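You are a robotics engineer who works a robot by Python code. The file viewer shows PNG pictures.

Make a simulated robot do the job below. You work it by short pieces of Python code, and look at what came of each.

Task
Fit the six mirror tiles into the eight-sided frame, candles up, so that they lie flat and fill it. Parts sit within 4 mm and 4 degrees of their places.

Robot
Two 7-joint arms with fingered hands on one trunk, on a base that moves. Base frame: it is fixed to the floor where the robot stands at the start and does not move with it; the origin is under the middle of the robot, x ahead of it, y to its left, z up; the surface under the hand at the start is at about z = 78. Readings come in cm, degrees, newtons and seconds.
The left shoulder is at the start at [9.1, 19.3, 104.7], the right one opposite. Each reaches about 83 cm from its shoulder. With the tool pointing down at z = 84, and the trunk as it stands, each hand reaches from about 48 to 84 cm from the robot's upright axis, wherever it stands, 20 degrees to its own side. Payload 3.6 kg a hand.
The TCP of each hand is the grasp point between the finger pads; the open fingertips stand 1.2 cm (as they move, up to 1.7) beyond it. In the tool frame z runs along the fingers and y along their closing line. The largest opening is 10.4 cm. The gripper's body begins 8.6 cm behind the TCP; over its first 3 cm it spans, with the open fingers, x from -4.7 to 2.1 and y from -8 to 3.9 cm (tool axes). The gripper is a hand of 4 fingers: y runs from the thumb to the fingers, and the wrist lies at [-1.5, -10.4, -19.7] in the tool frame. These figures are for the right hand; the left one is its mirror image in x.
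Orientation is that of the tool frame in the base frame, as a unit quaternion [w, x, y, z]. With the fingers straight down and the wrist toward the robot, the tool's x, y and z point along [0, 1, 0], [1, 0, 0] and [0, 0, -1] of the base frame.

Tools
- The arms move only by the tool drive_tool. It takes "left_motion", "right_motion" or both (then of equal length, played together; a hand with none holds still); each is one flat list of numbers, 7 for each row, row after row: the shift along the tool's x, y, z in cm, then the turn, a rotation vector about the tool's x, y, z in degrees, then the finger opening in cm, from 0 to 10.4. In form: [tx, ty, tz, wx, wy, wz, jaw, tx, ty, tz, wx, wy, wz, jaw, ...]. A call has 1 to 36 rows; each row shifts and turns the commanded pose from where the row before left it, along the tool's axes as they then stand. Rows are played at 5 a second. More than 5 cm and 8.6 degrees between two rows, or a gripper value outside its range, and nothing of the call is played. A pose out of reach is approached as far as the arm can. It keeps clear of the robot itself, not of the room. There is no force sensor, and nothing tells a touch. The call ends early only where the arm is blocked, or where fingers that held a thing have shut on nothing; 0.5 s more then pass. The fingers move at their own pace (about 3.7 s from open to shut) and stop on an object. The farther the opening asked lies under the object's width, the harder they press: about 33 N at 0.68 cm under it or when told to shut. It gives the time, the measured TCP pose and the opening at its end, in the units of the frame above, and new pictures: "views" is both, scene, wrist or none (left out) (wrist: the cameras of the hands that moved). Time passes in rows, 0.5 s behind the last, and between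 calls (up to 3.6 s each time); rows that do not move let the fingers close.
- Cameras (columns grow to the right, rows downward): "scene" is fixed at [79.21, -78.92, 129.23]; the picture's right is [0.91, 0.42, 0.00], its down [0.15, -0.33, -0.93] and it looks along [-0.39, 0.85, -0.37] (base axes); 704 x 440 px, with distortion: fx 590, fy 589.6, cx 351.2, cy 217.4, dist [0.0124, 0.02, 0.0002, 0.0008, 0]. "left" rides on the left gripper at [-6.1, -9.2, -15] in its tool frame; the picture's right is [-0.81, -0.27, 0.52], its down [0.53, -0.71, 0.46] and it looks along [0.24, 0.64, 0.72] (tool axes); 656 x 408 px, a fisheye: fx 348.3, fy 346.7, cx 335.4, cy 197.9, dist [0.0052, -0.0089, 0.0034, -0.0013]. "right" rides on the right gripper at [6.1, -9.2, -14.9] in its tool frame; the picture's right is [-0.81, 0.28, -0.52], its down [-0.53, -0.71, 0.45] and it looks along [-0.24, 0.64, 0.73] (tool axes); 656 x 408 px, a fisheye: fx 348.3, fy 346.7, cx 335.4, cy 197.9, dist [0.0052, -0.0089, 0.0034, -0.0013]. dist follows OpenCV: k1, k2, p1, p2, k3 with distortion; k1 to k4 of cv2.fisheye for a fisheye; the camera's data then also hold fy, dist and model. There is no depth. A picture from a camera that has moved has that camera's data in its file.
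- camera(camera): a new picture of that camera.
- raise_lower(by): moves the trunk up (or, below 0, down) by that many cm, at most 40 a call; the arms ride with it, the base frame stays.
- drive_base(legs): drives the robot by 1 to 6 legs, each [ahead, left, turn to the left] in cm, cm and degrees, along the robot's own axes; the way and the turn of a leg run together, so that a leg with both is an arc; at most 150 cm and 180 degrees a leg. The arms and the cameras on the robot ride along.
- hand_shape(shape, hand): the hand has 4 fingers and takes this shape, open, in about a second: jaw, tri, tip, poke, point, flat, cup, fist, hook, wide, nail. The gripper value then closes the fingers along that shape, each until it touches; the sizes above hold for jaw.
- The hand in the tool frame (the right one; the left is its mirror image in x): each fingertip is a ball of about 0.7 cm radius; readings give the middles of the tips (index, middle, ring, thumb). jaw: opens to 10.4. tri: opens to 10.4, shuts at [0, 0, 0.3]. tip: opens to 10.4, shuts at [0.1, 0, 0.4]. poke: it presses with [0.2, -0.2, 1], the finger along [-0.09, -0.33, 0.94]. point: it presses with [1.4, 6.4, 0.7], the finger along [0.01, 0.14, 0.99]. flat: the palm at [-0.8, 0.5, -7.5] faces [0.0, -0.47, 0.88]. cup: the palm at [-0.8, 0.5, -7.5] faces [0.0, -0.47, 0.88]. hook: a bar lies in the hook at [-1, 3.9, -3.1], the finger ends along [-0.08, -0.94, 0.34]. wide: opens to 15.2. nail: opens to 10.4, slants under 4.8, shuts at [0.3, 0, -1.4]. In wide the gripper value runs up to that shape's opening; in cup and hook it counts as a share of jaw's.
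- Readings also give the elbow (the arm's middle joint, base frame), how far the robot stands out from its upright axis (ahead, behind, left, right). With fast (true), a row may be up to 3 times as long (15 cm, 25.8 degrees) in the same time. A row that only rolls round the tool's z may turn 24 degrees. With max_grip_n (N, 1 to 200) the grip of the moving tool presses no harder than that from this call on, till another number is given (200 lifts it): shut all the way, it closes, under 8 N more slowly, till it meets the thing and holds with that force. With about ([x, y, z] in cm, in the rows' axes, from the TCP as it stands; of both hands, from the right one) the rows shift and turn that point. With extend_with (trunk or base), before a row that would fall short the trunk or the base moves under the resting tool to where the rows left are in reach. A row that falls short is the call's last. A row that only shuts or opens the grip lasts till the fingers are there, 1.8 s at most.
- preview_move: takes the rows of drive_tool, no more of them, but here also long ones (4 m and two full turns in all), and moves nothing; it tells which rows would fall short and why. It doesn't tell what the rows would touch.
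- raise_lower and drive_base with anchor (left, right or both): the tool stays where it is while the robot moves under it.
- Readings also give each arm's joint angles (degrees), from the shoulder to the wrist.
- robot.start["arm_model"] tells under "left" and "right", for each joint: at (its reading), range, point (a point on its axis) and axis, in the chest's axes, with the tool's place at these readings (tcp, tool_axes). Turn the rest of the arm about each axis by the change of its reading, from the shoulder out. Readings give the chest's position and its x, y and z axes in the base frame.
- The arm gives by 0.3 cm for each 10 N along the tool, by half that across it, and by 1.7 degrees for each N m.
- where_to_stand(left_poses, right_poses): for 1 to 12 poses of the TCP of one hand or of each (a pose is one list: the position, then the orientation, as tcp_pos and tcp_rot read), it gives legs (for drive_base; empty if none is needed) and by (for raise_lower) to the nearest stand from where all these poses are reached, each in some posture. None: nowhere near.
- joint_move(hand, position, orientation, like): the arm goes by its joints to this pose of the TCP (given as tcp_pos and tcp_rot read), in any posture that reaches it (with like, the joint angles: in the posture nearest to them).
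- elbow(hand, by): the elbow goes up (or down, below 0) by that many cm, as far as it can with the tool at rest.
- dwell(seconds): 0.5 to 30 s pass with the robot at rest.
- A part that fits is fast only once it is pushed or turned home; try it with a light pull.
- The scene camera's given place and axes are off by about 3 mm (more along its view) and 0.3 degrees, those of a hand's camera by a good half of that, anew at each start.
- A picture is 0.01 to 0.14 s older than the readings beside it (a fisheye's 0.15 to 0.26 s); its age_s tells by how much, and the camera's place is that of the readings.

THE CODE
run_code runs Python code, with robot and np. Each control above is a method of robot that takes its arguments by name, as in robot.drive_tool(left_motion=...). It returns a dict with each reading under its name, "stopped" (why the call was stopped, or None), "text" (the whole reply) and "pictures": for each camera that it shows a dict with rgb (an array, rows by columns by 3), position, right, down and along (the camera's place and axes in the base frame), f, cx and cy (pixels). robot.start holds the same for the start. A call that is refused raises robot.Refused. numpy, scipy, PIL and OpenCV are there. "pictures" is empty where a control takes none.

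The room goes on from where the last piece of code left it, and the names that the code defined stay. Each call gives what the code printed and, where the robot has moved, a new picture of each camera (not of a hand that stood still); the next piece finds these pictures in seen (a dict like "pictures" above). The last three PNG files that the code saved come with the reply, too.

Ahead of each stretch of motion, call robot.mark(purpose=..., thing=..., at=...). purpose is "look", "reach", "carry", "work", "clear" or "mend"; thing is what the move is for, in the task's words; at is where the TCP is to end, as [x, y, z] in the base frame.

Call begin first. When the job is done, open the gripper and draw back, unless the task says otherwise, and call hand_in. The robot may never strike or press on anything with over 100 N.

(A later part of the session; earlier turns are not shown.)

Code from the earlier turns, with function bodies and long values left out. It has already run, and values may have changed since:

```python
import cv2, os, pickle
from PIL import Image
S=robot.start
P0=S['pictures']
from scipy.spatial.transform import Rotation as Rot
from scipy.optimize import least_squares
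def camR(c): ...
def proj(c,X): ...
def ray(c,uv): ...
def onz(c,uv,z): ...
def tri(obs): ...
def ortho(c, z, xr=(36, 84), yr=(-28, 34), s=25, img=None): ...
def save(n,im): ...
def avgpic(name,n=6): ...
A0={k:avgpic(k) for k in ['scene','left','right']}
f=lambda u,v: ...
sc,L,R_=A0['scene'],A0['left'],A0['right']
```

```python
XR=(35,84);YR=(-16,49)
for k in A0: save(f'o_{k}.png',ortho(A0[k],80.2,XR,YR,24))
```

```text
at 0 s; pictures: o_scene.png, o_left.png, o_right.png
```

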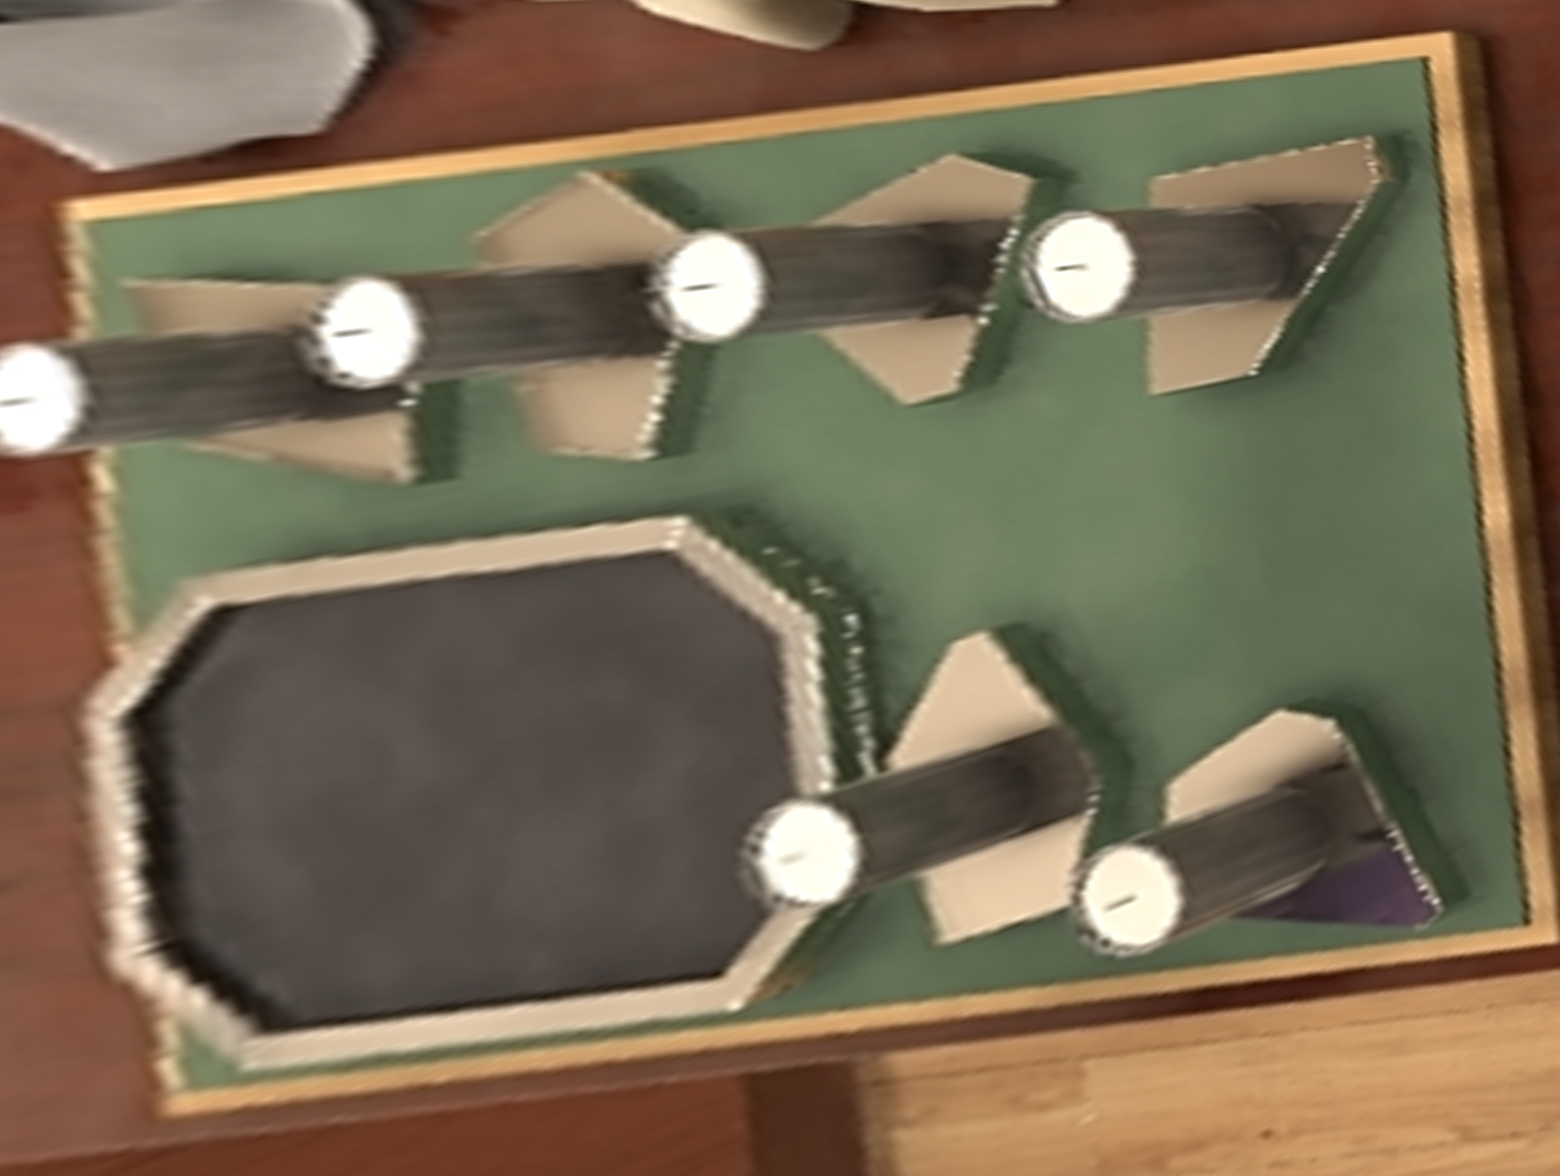

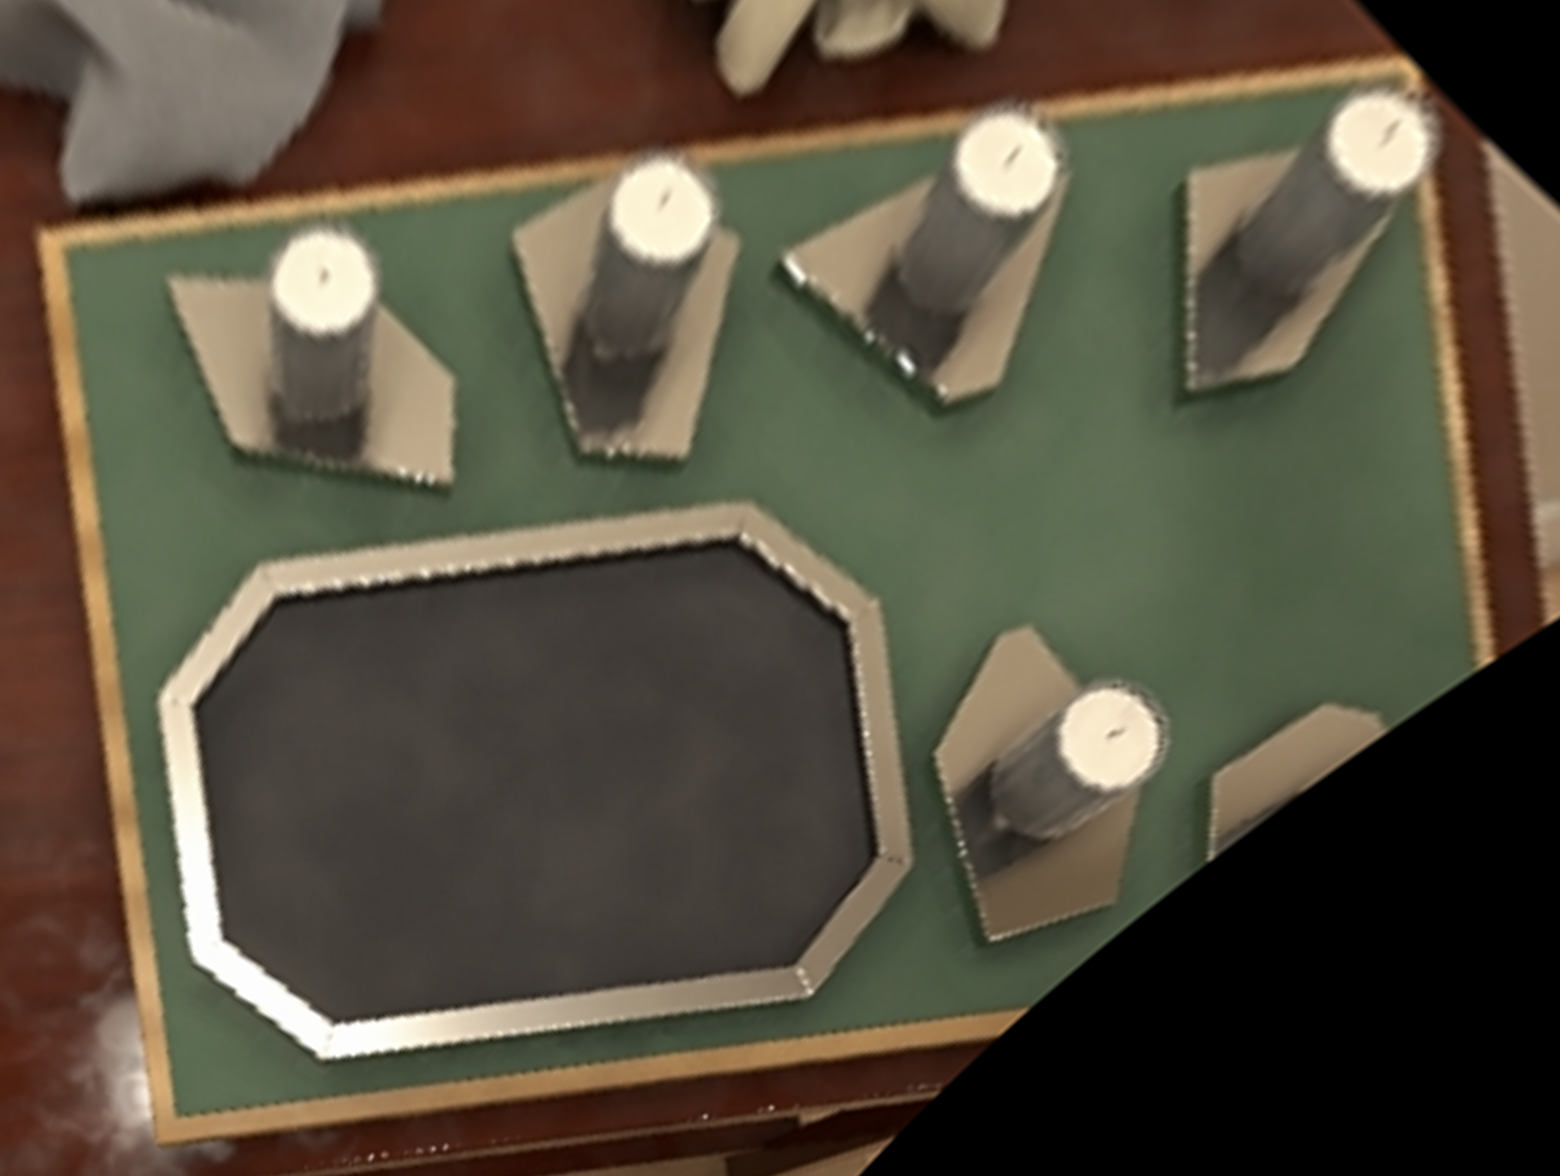

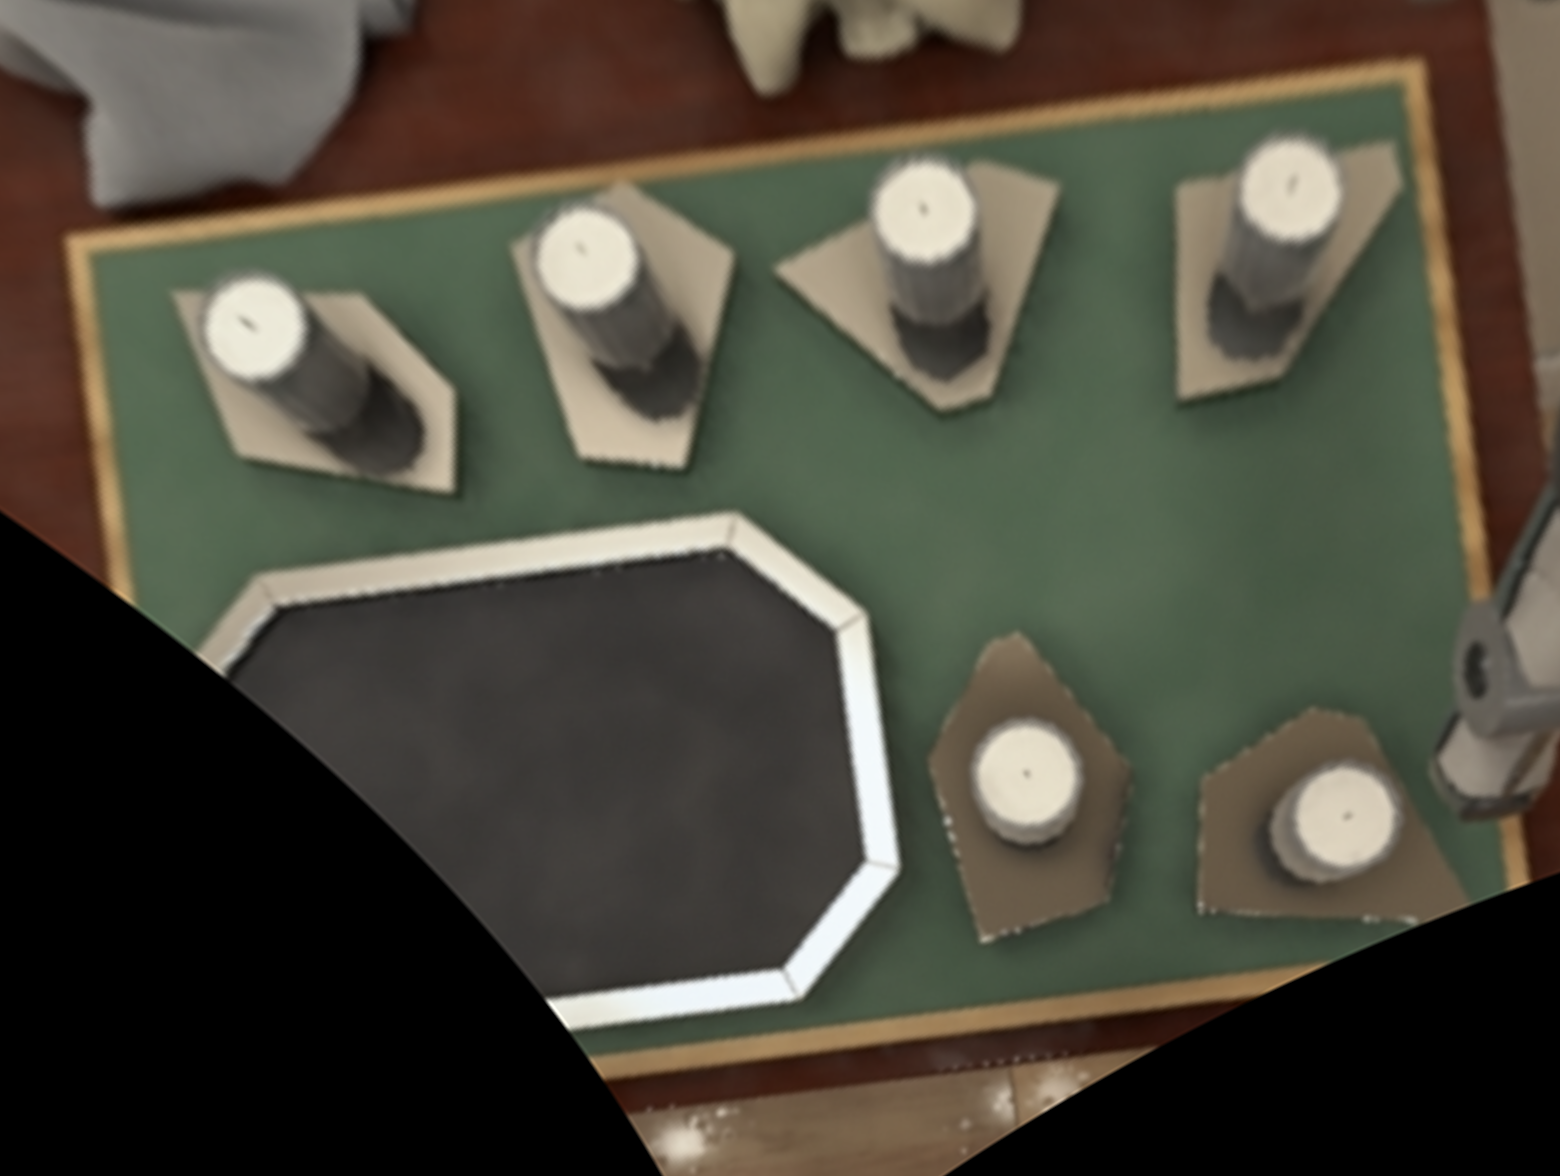

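```python
def o2uv(c,p,z=80.2): return proj(c,np.array([XR[1]-p[1]/24,YR[1]-p[0]/24,z]))
N=None
clicks={
'T1':dict(left=[(169,277),N,(455,379),(452,484),(232,444)],right=[(172,291),(361,294),(456,391),(455,492),(238,455)],scene=[(124,280),N,N,(412,482),N]),
'T2':dict(left=[(513,235),N,(740,235),(686,458),(581,453)],right=[(510,247),(623,180),(735,254),(686,468),(581,458)],scene=[(472,238),(590,172),N,(651,458),(545,452)]),
'T3':dict(left=[(779,260),N,N,(998,385),(945,400)],right=[(774,270),(980,160),(1060,185),(992,396),(941,411)],scene=[N,(951,154),(1032,180),(958,391),(906,404)]),
'T4':dict(left=[(1188,172),N,N,(1293,369),(1188,391)],right=[(1176,186),(1394,142),(1402,186),(1280,377),(1178,401)],scene=[(1151,180),(1371,138),(1381,180),(1256,373),(1151,394)]),
'T5':dict(left=[(1001,632),(1031,625),N,(1114,904),(988,940),(936,755)],right=[(989,643),(1019,631),(1132,767),(1108,901),(982,941),(929,759)],scene=[(955,641),(987,631),(1098,775),N,(938,944),(887,765)]),
'T6':dict(left=[(1213,776),(1329,704),(1378,714),N,N,N],right=[(1203,779),(1313,709),(1361,717),N,N,(1199,911)],scene=[(1167,787),(1282,711),(1332,720),(1441,912),(1422,926),N]),
'FO':dict(left=[(260,565),(752,501),(877,601),(912,862),(811,996),(320,1060),(193,959),(159,696)],right=[(257,575),(738,512),(865,613),(900,868),(801,998),N,N,N],scene=[(195,580),(688,516),(815,620),N,(740,1007),(243,1068),N,N]),
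'FI':dict(left=[(277,597),(741,537),(847,620),(877,852),(797,965),(332,1024),(224,939),(194,706)],right=[(277,606),(729,547),(835,630),(866,861),(783,967),N,N,N],scene=[(217,606),(670,549),(778,635),N,(722,975),(262,1034),N,(122,718)]),
'MO':dict(left=[(39,231),(1414,56),N,(159,1143)],right=[(66,237),(1424,59),N,N],scene=[(60,203),(1452,32),N,(165,1116)]),
}
zkey={k:'t' for k in clicks}; zkey.update(FO='f',FI='f',MO='m',C='c')
obs=[]
for k,d in clicks.items():
    for cn,l in d.items():
        for i,p in enumerate(l):
            if p: obs.append((k,i,cn,o2uv(A0[cn],p)))
cc=dict(left=[(323,282),(662,212),(1006,163),(1379,143),(1109,738),N],right=[(255,328),(587,258),(924,211),(1290,189),(1027,776),(1346,817)],scene=[(32,400),(366,332),(712,286),(1081,265),(806,853),(1130,897)])
for cn,l in cc.items():
    for i,p in enumerate(l):
        if p: obs.append(('C',i,cn,o2uv(A0[cn],p)))
keys=sorted({(k,i) for k,i,_,_ in obs}); ki={k:i for i,k in enumerate(keys)}
z0=dict(t=80.2,f=81.1,m=79.4,c=84.6); zs=list(z0)
cn3=['scene','left','right']
def adj(c,d):
    c=dict(c);R=camR(c)
    c['position']=c['position']+np.asarray(d[:3])@R
    R2=Rot.from_rotvec(np.radians(d[3:6])).as_matrix()@R
    c['right'],c['down'],c['along']=R2; return c
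x0=np.zeros(18+4+2*len(keys)); x0[18:22]=[z0[k] for k in zs]
for k,i,cn,uv in obs: x0[22+2*ki[k,i]:24+2*ki[k,i]]=onz(A0[cn],uv,z0[zkey[k]])[0,:2]
def res(x):
    cs={cn:adj(A0[cn],x[6*j:6*j+6]) for j,cn in enumerate(cn3)}
    r=[]
    for k,i,cn,uv in obs:
        j=22+2*ki[k,i]; r+=list((proj(cs[cn],[x[j],x[j+1],x[18+zs.index(zkey[k])]])-uv)/0.4)
    r+=list(x[:6]/[.3,.3,.5,.3,.3,.3])+list(x[6:18]/.18)
    return np.array(r)
so=least_squares(res,x0,loss='soft_l1');x=so.x
print(x[:18].reshape(3,6),x[18:22],np.std(so.fun[:-18])*.4)
cov=np.linalg.inv(so.jac.T@so.jac);print(np.sqrt(np.diag(cov))[:26])
D0={cn:x[6*j:6*j+6].copy() for j,cn in enumerate(cn3)}
G={}
for (k,i) in keys: G.setdefault(k,[]).append(x[22+2*ki[k,i]:24+2*ki[k,i]])
G={k:np.array(v) for k,v in G.items()}
def desc(P):
    e=np.roll(P,-1,0)-P;l=np.linalg.norm(e,axis=1);a=np.degrees(np.arctan2(e[:,1],e[:,0]))
    ang=180-abs((a-np.roll(a,1)+180)%360-180)
    A=0.5*np.sum(P[:,0]*np.roll(P[:,1],-1)-P[:,1]*np.roll(P[:,0],-1))
    print(' len',l,'\n ang',ang,'\n dir',a,'area',A)
for k in G: print(k,G[k].tolist() and np.round(G[k],2).tolist());desc(G[k])
```

```text
[[-0.09 -0.02 -0.09  0.26  0.28  0.29]
 [ 0.18  0.08  0.39  0.02 -0.05  0.01]
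 [ 0.08 -0.16 -0.33  0.06 -0.01 -0.01]] [80.46 80.85 79.32 84.39] 0.27638507110164107
[0.24 0.25 0.44 0.07 0.12 0.09 0.23 0.18 0.27 0.12 0.12 0.1  0.16 0.19 0.26 0.13 0.12 0.11 0.27 0.27 0.28 0.26 0.27 0.23 0.27 0.2 ]
C [[67.86, 35.64], [70.5, 22.98], [72.3, 10.14], [73.15, -3.8], [50.82, 6.25], [49.25, -5.92]]
 len [12.93 12.97 13.96 24.48 12.27 45.53] 
 ang [ 35.94 176.16 175.48  62.31  73.15  16.74] 
 dir [-78.18 -82.02 -86.54 155.77 -97.37  65.88] area -359.09260079476076
FI [[58.54, 37.37], [60.99, 18.6], [57.55, 14.24], [48.05, 12.97], [43.61, 16.36], [41.14, 35.17], [44.6, 39.57], [54.06, 40.79]]
 len [18.93  5.55  9.59  5.59 18.97  5.6   9.54  5.64] 
 ang [134.83 134.37 135.76 135.07 134.84 134.38 135.49 135.26] 
 dir [ -82.56 -128.2  -172.44  142.64   97.47   51.86    7.35  -37.39] area -438.4863458810575
FO [[59.79, 38.11], [62.39, 18.16], [58.25, 12.98], [47.71, 11.56], [42.32, 15.66], [39.71, 35.67], [43.79, 40.83], [54.48, 42.21]]
 len [20.11  6.63 10.64  6.78 20.18  6.58 10.78  6.72] 
 ang [135.1  134.03 136.25 135.05 134.7  134.22 135.71 134.95] 
 dir [ -82.59 -128.56 -172.31  142.73   97.43   51.65    7.36  -37.69] area -552.3295802208877
MO [[74.89, 47.43], [82.46, -10.67], [36.58, 42.4]]
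 len [58.6  70.16 38.64] 
 ang [89.94 33.42 56.64] 
 dir [-82.58 130.84   7.48] area -1132.0130953502685
T1 [[71.83, 41.9], [71.7, 34.07], [67.67, 30.12], [63.47, 30.19], [65.01, 39.24]]
 len [7.83 5.64 4.21 9.18 7.32] 
 ang [ 67.79 135.42 134.45  81.38 120.96] 
 dir [ -90.94 -135.52  178.93   80.31   21.27] area -69.24149437015376
T2 [[73.63, 27.8], [76.4, 23.11], [73.44, 18.48], [64.51, 20.57], [64.81, 24.88]]
 len [5.44 5.5  9.17 4.33 9.29] 
 ang [102.37 116.73 109.48  99.17 112.25] 
 dir [ -59.37 -122.64  166.84   86.01   18.27] area -73.7321593696696
T3 [[72.66, 16.82], [77.23, 8.24], [76.18, 4.91], [67.45, 7.78], [66.87, 9.93]]
 len [9.72 3.5  9.19 2.23 9.  ] 
 ang [ 68.08 134.48  89.23 123.37 124.83] 
 dir [ -61.94 -107.46  161.78  105.15   49.98] area -67.31220704030693
T4 [[76.19, 0.05], [77.99, -9.02], [76.23, -9.4], [68.22, -4.3], [67.28, -0.02]]
 len [9.24 1.79 9.49 4.38 8.91] 
 ang [100.76  91.05 135.3  134.79  78.1 ] 
 dir [ -78.79 -167.74  147.56  102.35    0.45] area -65.13814593626077
T5 [[57.16, 7.85], [57.6, 6.57], [51.89, 1.9], [46.31, 2.93], [44.71, 8.21], [52.26, 10.38]]
 len [1.36 7.38 5.67 5.51 7.86 5.51] 
 ang [136.12 110.49 130.22 117.45  89.13 136.59] 
 dir [ -71.21 -140.72  169.51  106.96   16.09  -27.33] area -71.4463460558417
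T6 [[51.41, -1.04], [54.36, -5.67], [54.0, -7.68], [46.12, -12.28], [45.54, -11.51], [45.94, -0.88]]
 len [ 5.49  2.05  9.12  0.96 10.63  5.48] 
 ang [124.15 137.31 130.41  96.59 141.04  90.49] 
 dir [ -57.48 -100.17 -149.76  126.84   87.87   -1.63] area -70.35256218868867
at 0 s; pictures: none, as the robot has not moved
```

```python
from scipy.ndimage import map_coordinates, gaussian_filter1d
def occl_cyl(c,X,cyls):
    # True if the ray from camera to X passes a candle (cx,cy,z0,z1,r)
    o=c['position'];m=np.zeros(len(X),bool)
    for cx,cy,za,zb,r in cyls:
        for z in np.linspace(za,zb,14):
            t=(z-o[2])/(X[:,2]-o[2]);p=o+(X-o)*t[:,None]
            m|=np.hypot(p[:,0]-cx,p[:,1]-cy)<r
    return m
def edgepts(c,a,b,hw=3.0,step=2.0,marg=2.0,cyls=(),thr=8,mask=None,sign=0):
    a=np.array(a,float);b=np.array(b,float)
    Lp=np.linalg.norm(proj(c,a)-proj(c,b))
    if Lp<2*marg+1: return np.zeros((0,2))
    n=max(2,int((Lp-2*marg)/step));t=np.linspace(marg/Lp,1-marg/Lp,n)
    X=a+(b-a)*t[:,None];uv=proj(c,X);tg=proj(c,X+(b-a)*1e-3)-uv;tg/=np.linalg.norm(tg,axis=1)[:,None]
    e=(b-a)/np.linalg.norm(b-a);out=np.array([-e[1],e[0],0]) # outward for clockwise polygons
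    nr=np.c_[-tg[:,1],tg[:,0]];nr*=np.sign(np.sum((proj(c,X+out*.01)-uv)*nr,1))[:,None]
    H,W=c['rgb'].shape[:2];ok=(uv[:,0]>hw+2)&(uv[:,0]<W-hw-3)&(uv[:,1]>hw+2)&(uv[:,1]<H-hw-3)&~occl_cyl(c,X,cyls)
    img=c['rgb'].astype(float);s=np.arange(-hw-2,hw+2.01,.25);o=[]
    for i in np.where(ok)[0]:
        if mask is not None and mask[int(uv[i,1]+.5),int(uv[i,0]+.5)]: continue
        q=uv[i]+s[:,None,None]*nr[i]+np.array([-1,-.5,0,.5,1])[None,:,None]*tg[i]
        pr=np.stack([map_coordinates(img[...,k],[q[...,1],q[...,0]],order=1).mean(1) for k in range(3)],1)
        g=gaussian_filter1d(pr,2,axis=0,order=1,mode='nearest')*4
        gm=np.linalg.norm(g,axis=1)/1.73 if sign==0 else sign*-(g@[.6,.15,.25])
        w=np.where(abs(s)<=hw)[0];j=w[np.argmax(gm[w])]
        if gm[j]<thr or j in (w[0],w[-1]): continue
        d=0.5*(gm[j-1]-gm[j+1])/(gm[j-1]-2*gm[j]+gm[j+1])
        o.append(uv[i]+(s[j]+d*.25)*nr[i])
    return np.array(o).reshape(-1,2)
def octa(cx,cy,th,a,b,ch,w=0):
    # a half length (along y), b half width (along x), ch chamfer; clockwise
    a+=w;b+=w;ch+=w*(2-np.sqrt(2))
    P=np.array([[b,a-ch],[b,-a+ch],[b-ch,-a],[-b+ch,-a],[-b,-a+ch],[-b,a-ch],[-b+ch,a],[b-ch,a]])
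    return P@R2(th).T+[cx,cy]
def R2(th):
    t=np.radians(th);return np.array([[np.cos(t),-np.sin(t)],[np.sin(t),np.cos(t)]])
def rect(cx,cy,th,a,b): return np.array([[b,a],[b,-a],[-b,-a],[-b,a]])@R2(th).T+[cx,cy]
def lineres(c,a,b,uv):
    n=np.cross(a-c['position'],b-c['position']);n/=np.linalg.norm(n)
    return ray(c,uv)@n*c['f']
TN=['T1','T2','T3','T4','T5','T6']
def unpack(x):
    cs={cn:adj(A0[cn],x[6*j:6*j+6]) for j,cn in enumerate(cn3)}
    zt,zf,zm,zc=x[18:22];M={}
    M['FI']=(octa(*x[22:28]),zf);M['FO']=(octa(*x[22:29]),zf);M['MO']=(rect(*x[29:34]),zm)
    j=34
    for k in TN:
        n=len(G[k]);M[k]=(x[j:j+2*n].reshape(n,2),zt);j+=2*n
    return cs,M,x[j:j+12].reshape(6,2),zc
y=np.r_[x[:22],G['FI'].mean(0),7.44,13.44,8.74,3.96,1.35,(G['MO'][1]+G['MO'][2])/2,7.44,29.3,19.32,np.concatenate([G[k].ravel() for k in TN]),G['C'].ravel()]
y0=y.copy()
for it in range(3):
    cs,M,C,zc=unpack(y)
    cyls=[(p[0],p[1],76.3,84.6,2.3) for p in C];cy2=[(p[0],p[1],80.3,84.6,2.4) for p in C]
    E=[]
    for k,(P,z) in M.items():
        for i in range(len(P)):
            for cn in cn3:
                a=np.r_[P[i],z];b=np.r_[P[(i+1)%len(P)],z]
                e=b-a;facing=np.dot([-e[1],e[0]],cs[cn]['position'][:2]-a[:2])>0
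                if k=='MO' and facing: continue
                uv=edgepts(cs[cn],a,b,hw=2,cyls=[cyls[TN.index(k)]]+cy2 if k in TN else cy2,sign=-1 if k=='FI' else 1,thr=6)
                if len(uv): E.append((k,i,cn,uv))
    def res2(y):
        cs,M,C,zc=unpack(y);r=[]
        for k,i,cn,uv in E:
            P,z=M[k];r.append(lineres(cs[cn],np.r_[P[i],z],np.r_[P[(i+1)%len(P)],z],uv)/0.3/np.sqrt(max(1,len(uv)/5)))
        for k,i,cn,uv in obs:
            if k=='C': r.append((proj(cs[cn],np.r_[C[i],zc])-uv)/.4)
        r+=[y[:6]/[.3,.3,.5,.3,.3,.3],y[6:18]/.18,(y[34:]-y0[34:])/.3]
        return np.concatenate(r)
    so=least_squares(res2,y,loss='soft_l1');y=so.x
print(y[:18].reshape(3,6),y[18:34],np.std(so.fun))
cs,M,C,zc=unpack(y)
for k in TN: print(k);desc(M[k][0])
print(C)
def overlay(c,polys,z,xr,yr,s,circs=()):
    im=ortho(c,z,xr,yr,s).copy()
    def tp(X):
        o=c['position'];X=np.asarray(X,float);p=o+(X-o)*((z-o[2])/(X[:,2]-o[2]))[:,None]
        return (np.c_[(yr[1]-p[:,1])*s,(xr[1]-p[:,0])*s]*16).astype(np.int32)
    for X,col in polys: cv2.polylines(im,[tp(X)],True,col,1,cv2.LINE_AA,4)
    return im
def p3(P,z): return np.c_[P,np.full(len(P),z)]
def circ(p,r,z): t=np.linspace(0,2*np.pi,48,endpoint=False);return np.c_[p[0]+r*np.cos(t),p[1]-r*np.sin(t),np.full(48,z)]
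for cn in cn3: save(f'o_{cn}.png',overlay(cs[cn],[(p3(*M[k]),(255,0,0)) for k in M]+[(circ(p,2,z),(0,255,255)) for p in C for z in (zc,y[18])],y[18],XR,YR,24))
```

```text
[[-0.1  -0.02 -0.02  0.24  0.29  0.24]
 [ 0.19  0.07  0.43  0.02 -0.09  0.03]
 [ 0.15 -0.11 -0.27  0.05  0.07 -0.06]] [80.47 80.87 79.35 84.41 51.06 26.88  7.33 13.44  8.8   4.    1.36 59.48 15.93  7.37 29.26 19.37] 0.40504221994090056
T1
 len [7.9  5.54 4.31 9.13 7.39] 
 ang [ 67.22 135.58 134.8   81.   121.4 ] 
 dir [ -91.11 -135.53  179.28   80.27   21.68] area -69.60853434661942
T2
 len [5.46 5.5  9.21 4.43 9.3 ] 
 ang [101.66 117.76 109.4   98.21 112.96] 
 dir [ -60.5  -122.74  166.66   84.88   17.84] area -74.64445301441435
T3
 len [9.81 3.52 9.25 2.19 9.17] 
 ang [ 67.47 135.83  88.07 125.5  123.13] 
 dir [ -62.58 -106.75  161.32  106.82   49.95] area -68.17624530171287
T4
 len [9.23 1.87 9.5  4.36 8.97] 
 ang [100.96  89.78 136.47 134.66  78.13] 
 dir [ -78.64 -168.86  147.61  102.27    0.4 ] area -65.58311787425058
T5
 len [1.37 7.32 5.7  5.65 7.98 5.57] 
 ang [137.13 110.21 131.53 116.93  88.72 135.49] 
 dir [ -70.95 -140.74  170.79  107.71   16.43  -28.09] area -72.84938682554136
T6
 len [ 5.53  2.16  9.1   1.08 10.72  5.57] 
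 ang [124.51 135.35 132.2  100.58 136.68  90.68] 
 dir [ -57.21 -101.86 -149.66  130.93   87.6    -1.71] area -72.67146039291528
[[67.83 35.6 ]
 [70.48 22.94]
 [72.27 10.1 ]
 [73.1  -3.82]
 [50.82  6.22]
 [49.23 -5.93]]
at 0 s; pictures: o_scene.png, o_left.png, o_right.png
```

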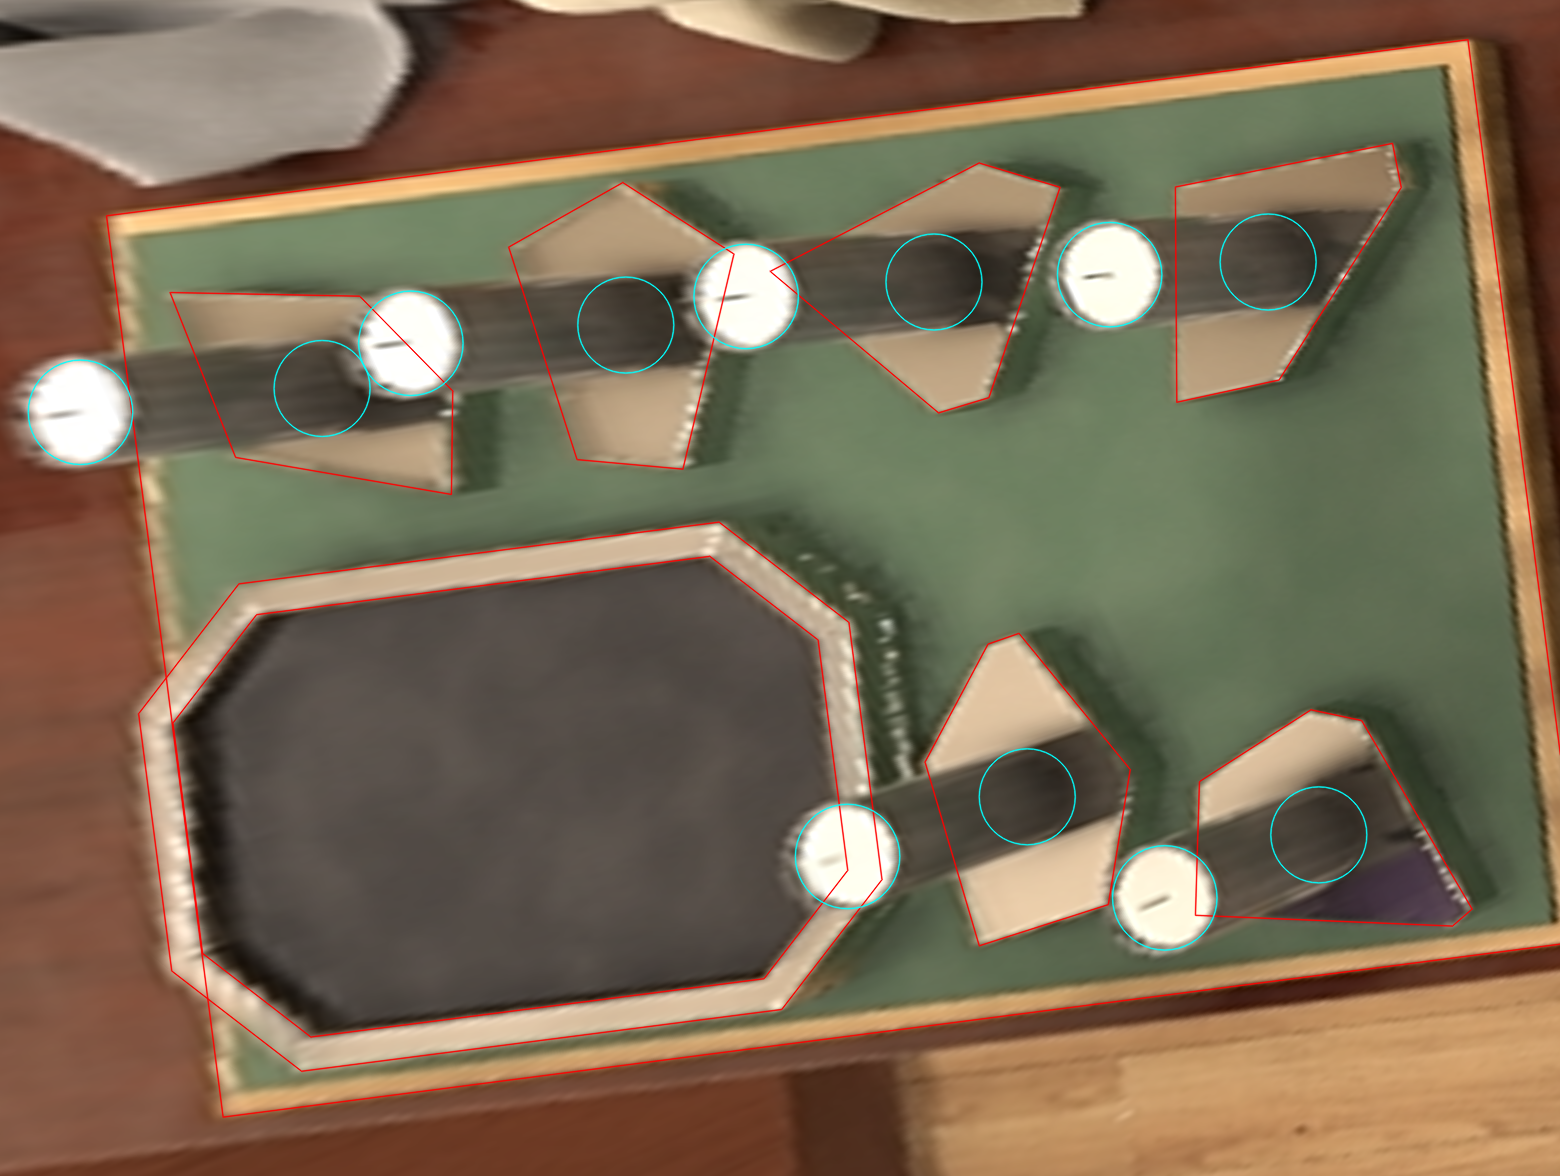

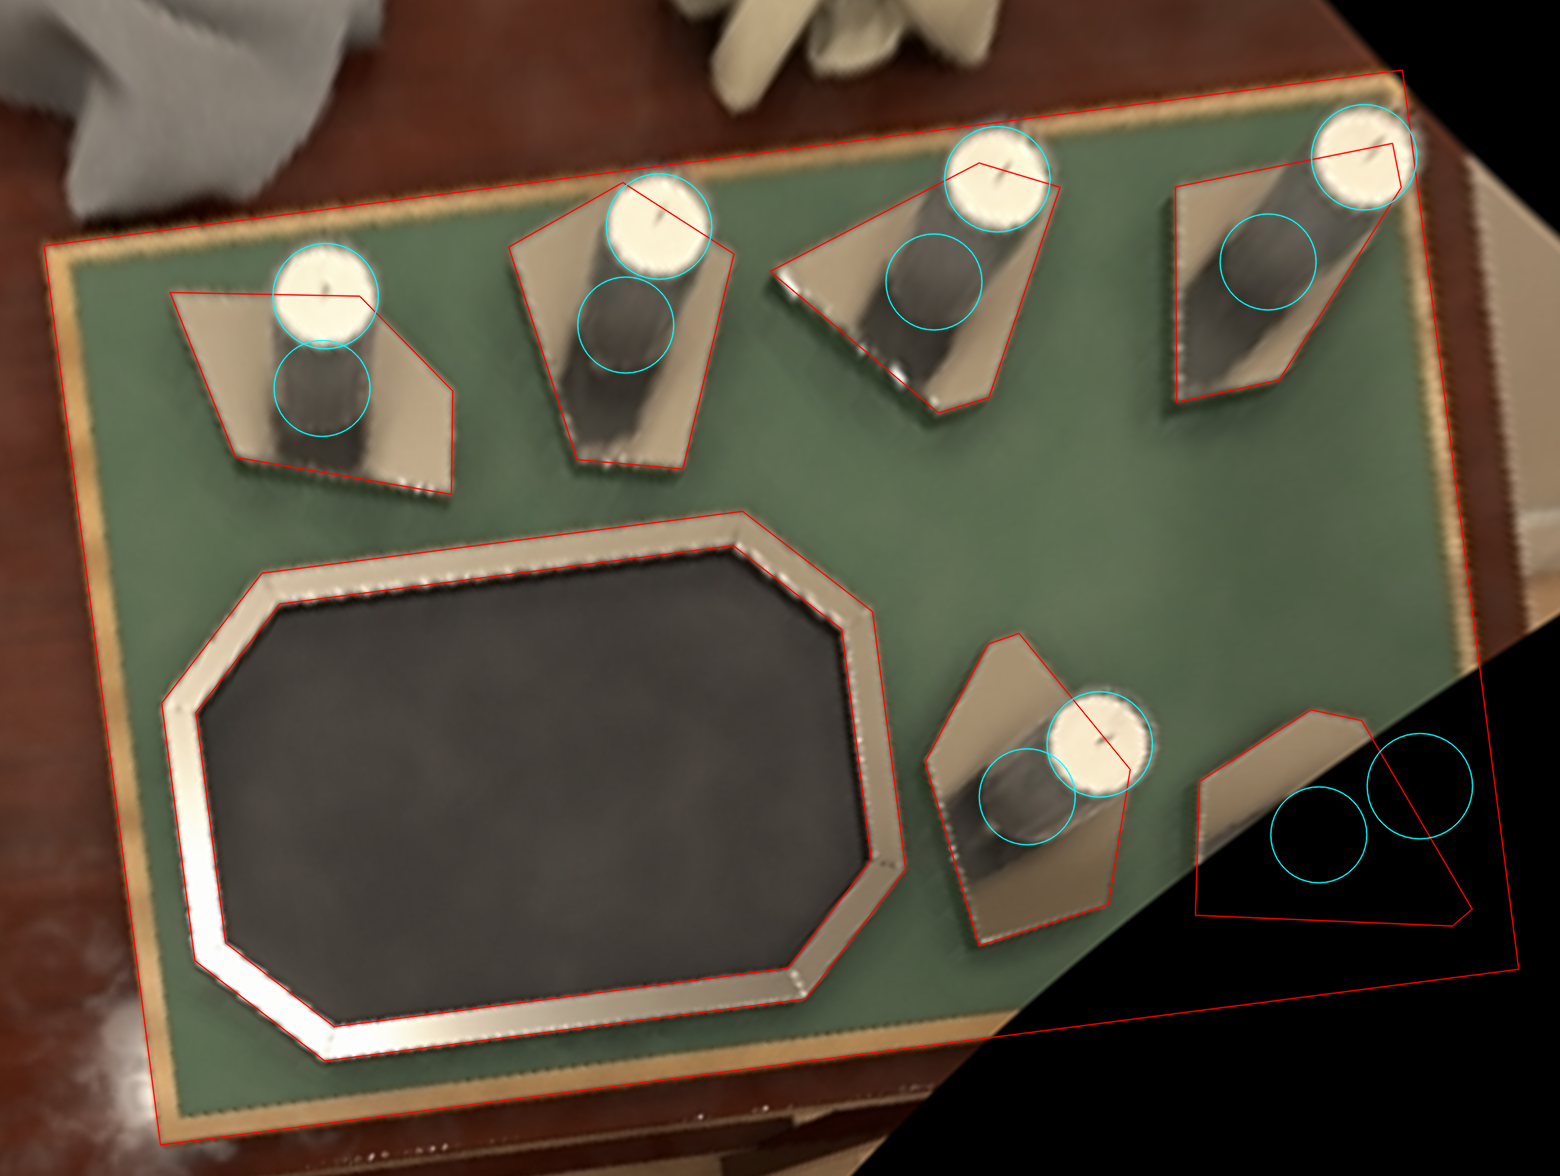

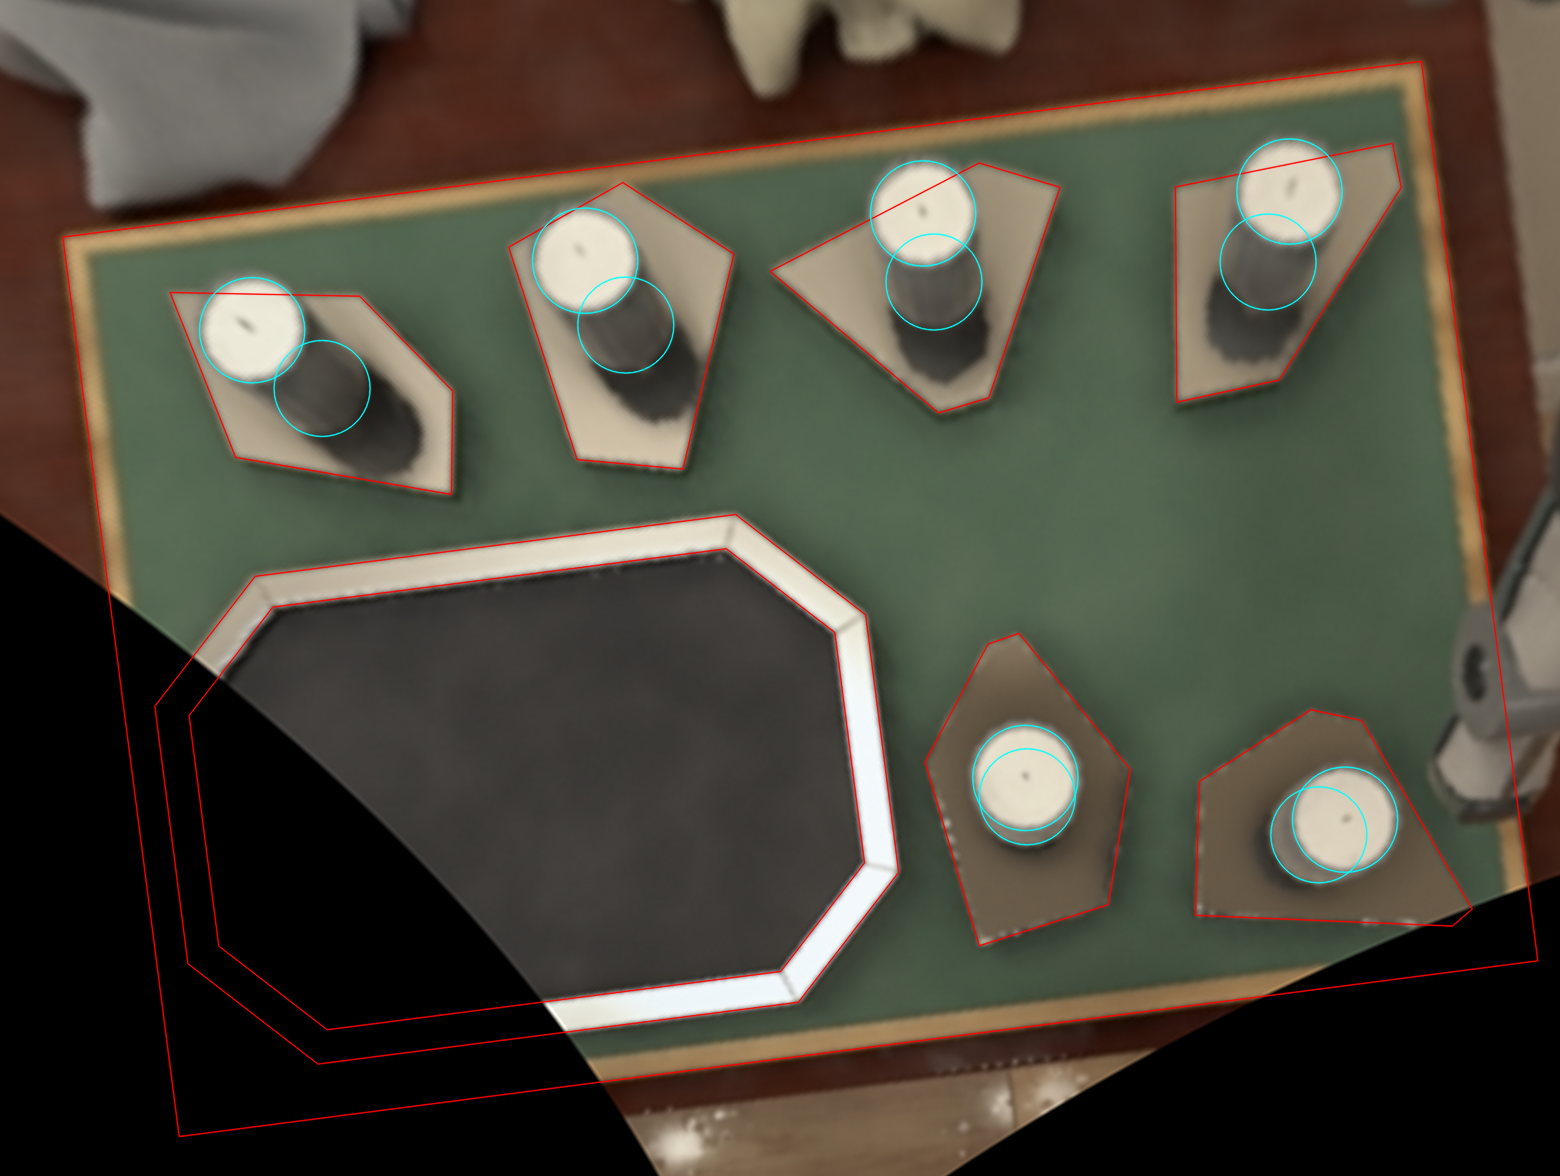

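```python
# partition model in frame coordinates. q: B1..B6 (fraction along side), I1..I4 (xy), g (half gap), h (wall gap)
topo={'T1':['B6','F7','F0','B1','I1'],'T2':['I3','I2','I1','B1','B2'],'T3':['B2','F1','B3','I4','I3'],
      'T4':['I4','B3','F2','F3','B4'],'T5':['F6','B6','I1','I2','B5','F5'],'T6':['I2','I3','I4','B4','F4','B5']}
Bside=[0,0,1,3,4,6]
def inset(P,d):
    e=np.roll(P,-1,0)-P;e/=np.linalg.norm(e,axis=1)[:,None];n=np.c_[-e[:,1],e[:,0]];c=np.sum(n*P,1)-d
    n0=np.roll(n,1,0);c0=np.roll(c,1);det=n0[:,0]*n[:,1]-n0[:,1]*n[:,0]
    return np.c_[(c0*n[:,1]-c*n0[:,1])/det,(n0[:,0]*c-n[:,0]*c0)/det]
def layout(abc,q):
    F=octa(0,0,0,*abc);V={f'F{i}':F[i] for i in range(8)}
    for j,s in enumerate(Bside): V[f'B{j+1}']=F[s]+(F[(s+1)%8]-F[s])*q[j]
    for j in range(4): V[f'I{j+1}']=q[6+2*j:8+2*j]
    out={}
    for k,l in topo.items():
        d=np.array([q[14] if 'I' in (l[i][0],l[(i+1)%len(l)][0]) else q[15] for i in range(len(l))])
        out[k]=inset(np.array([V[v] for v in l]),d)
    return out
def centroid(P):
    Q=np.roll(P,-1,0);w=P[:,0]*Q[:,1]-P[:,1]*Q[:,0];return ((P+Q)*w[:,None]).sum(0)/(3*w.sum())
rot0=dict(T1=98.4,T2=-168.6,T3=-20.6,T4=39.9,T5=81.3,T6=9.6)
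q0=np.r_[.23,.47,.65,.8,.57,.15, -.4,6.5,-3,1.5,-.2,-3,-.2,-5.3,.1,.1]
w0=np.r_[q0,np.concatenate([np.r_[centroid(M[k][0]),7.33-rot0[k]] for k in TN])]
def res3(w):
    Ly=layout(y[25:28],w[:16]);r=[]
    for j,k in enumerate(TN):
        p=w[16+3*j:19+3*j];r.append(((Ly[k]-centroid(Ly[k]))@R2(p[2]).T+p[:2]-M[k][0]).ravel())
    return np.concatenate(r)
so=least_squares(res3,w0);w=so.x;print(np.round(w[:16],3).tolist(),np.std(so.fun),abs(so.fun).max())
Ly=layout(y[25:28],w[:16])
SRC={k:w[16+3*j:19+3*j].copy() for j,k in enumerate(TN)}
DST={k:np.r_[R2(y[24])@centroid(Ly[k])+y[22:24],y[24]] for k in TN}
for j,k in enumerate(TN): print(k,SRC[k],'candle-centroid',R2(-SRC[k][2])@(C[j]-SRC[k][:2]),DST[k],'rot',DST[k][2]-SRC[k][2])
im=overlay(cs['left'],[(p3(Ly[k]@R2(y[24]).T+y[22:24],y[19]),(255,255,0)) for k in TN]+[(circ(DST[k],2.05,y[19]),(0,255,255)) for k in TN],y[19],(37,65),(9,45),36)
for k in TN: cv2.putText(im,k,(int((45-DST[k][1])*36)-20,int((65-DST[k][0])*36)+10),0,1,(255,255,255),2)
save('lay.png',im)
save('z1.png',cv2.resize(A0['scene']['rgb'][270:400,480:600],None,fx=9,fy=9,interpolation=cv2.INTER_CUBIC))
save('z2.png',cv2.resize(A0['scene']['rgb'][0:150,330:480],None,fx=7,fy=7,interpolation=cv2.INTER_CUBIC))
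```

```text
[0.233, 0.471, 0.646, 0.793, 0.572, 0.156, -0.442, 6.494, -3.062, 1.451, 0.123, -3.084, -0.262, -5.283, 0.065, 0.11] 0.02636705747764373 0.07291258622074559
T1 [ 67.89  35.63 -90.78] candle-centroid [ 0.03 -0.06] [53.01 36.71  7.33] rot 98.11349902911807
T2 [ 70.54  22.97 175.08] candle-centroid [0.06 0.03] [53.64 29.33  7.33] rot -167.74737754751163
T3 [72.32 10.1  27.39] candle-centroid [-0.05  0.02] [56.89 22.12  7.33] rot -20.062282702656784
T4 [ 73.11  -3.84 -32.53] candle-centroid [-0.01  0.01] [51.55 16.54  7.33] rot 39.864664888270525
T5 [ 50.88   6.25 -72.99] candle-centroid [ 0.01 -0.06] [45.22 32.99  7.33] rot 80.31670193819382
T6 [49.24 -5.91 -2.45] candle-centroid [-0.   -0.02] [46.44 22.6   7.33] rot 9.783915774576055
at 0 s; pictures: lay.png, z1.png, z2.png
```

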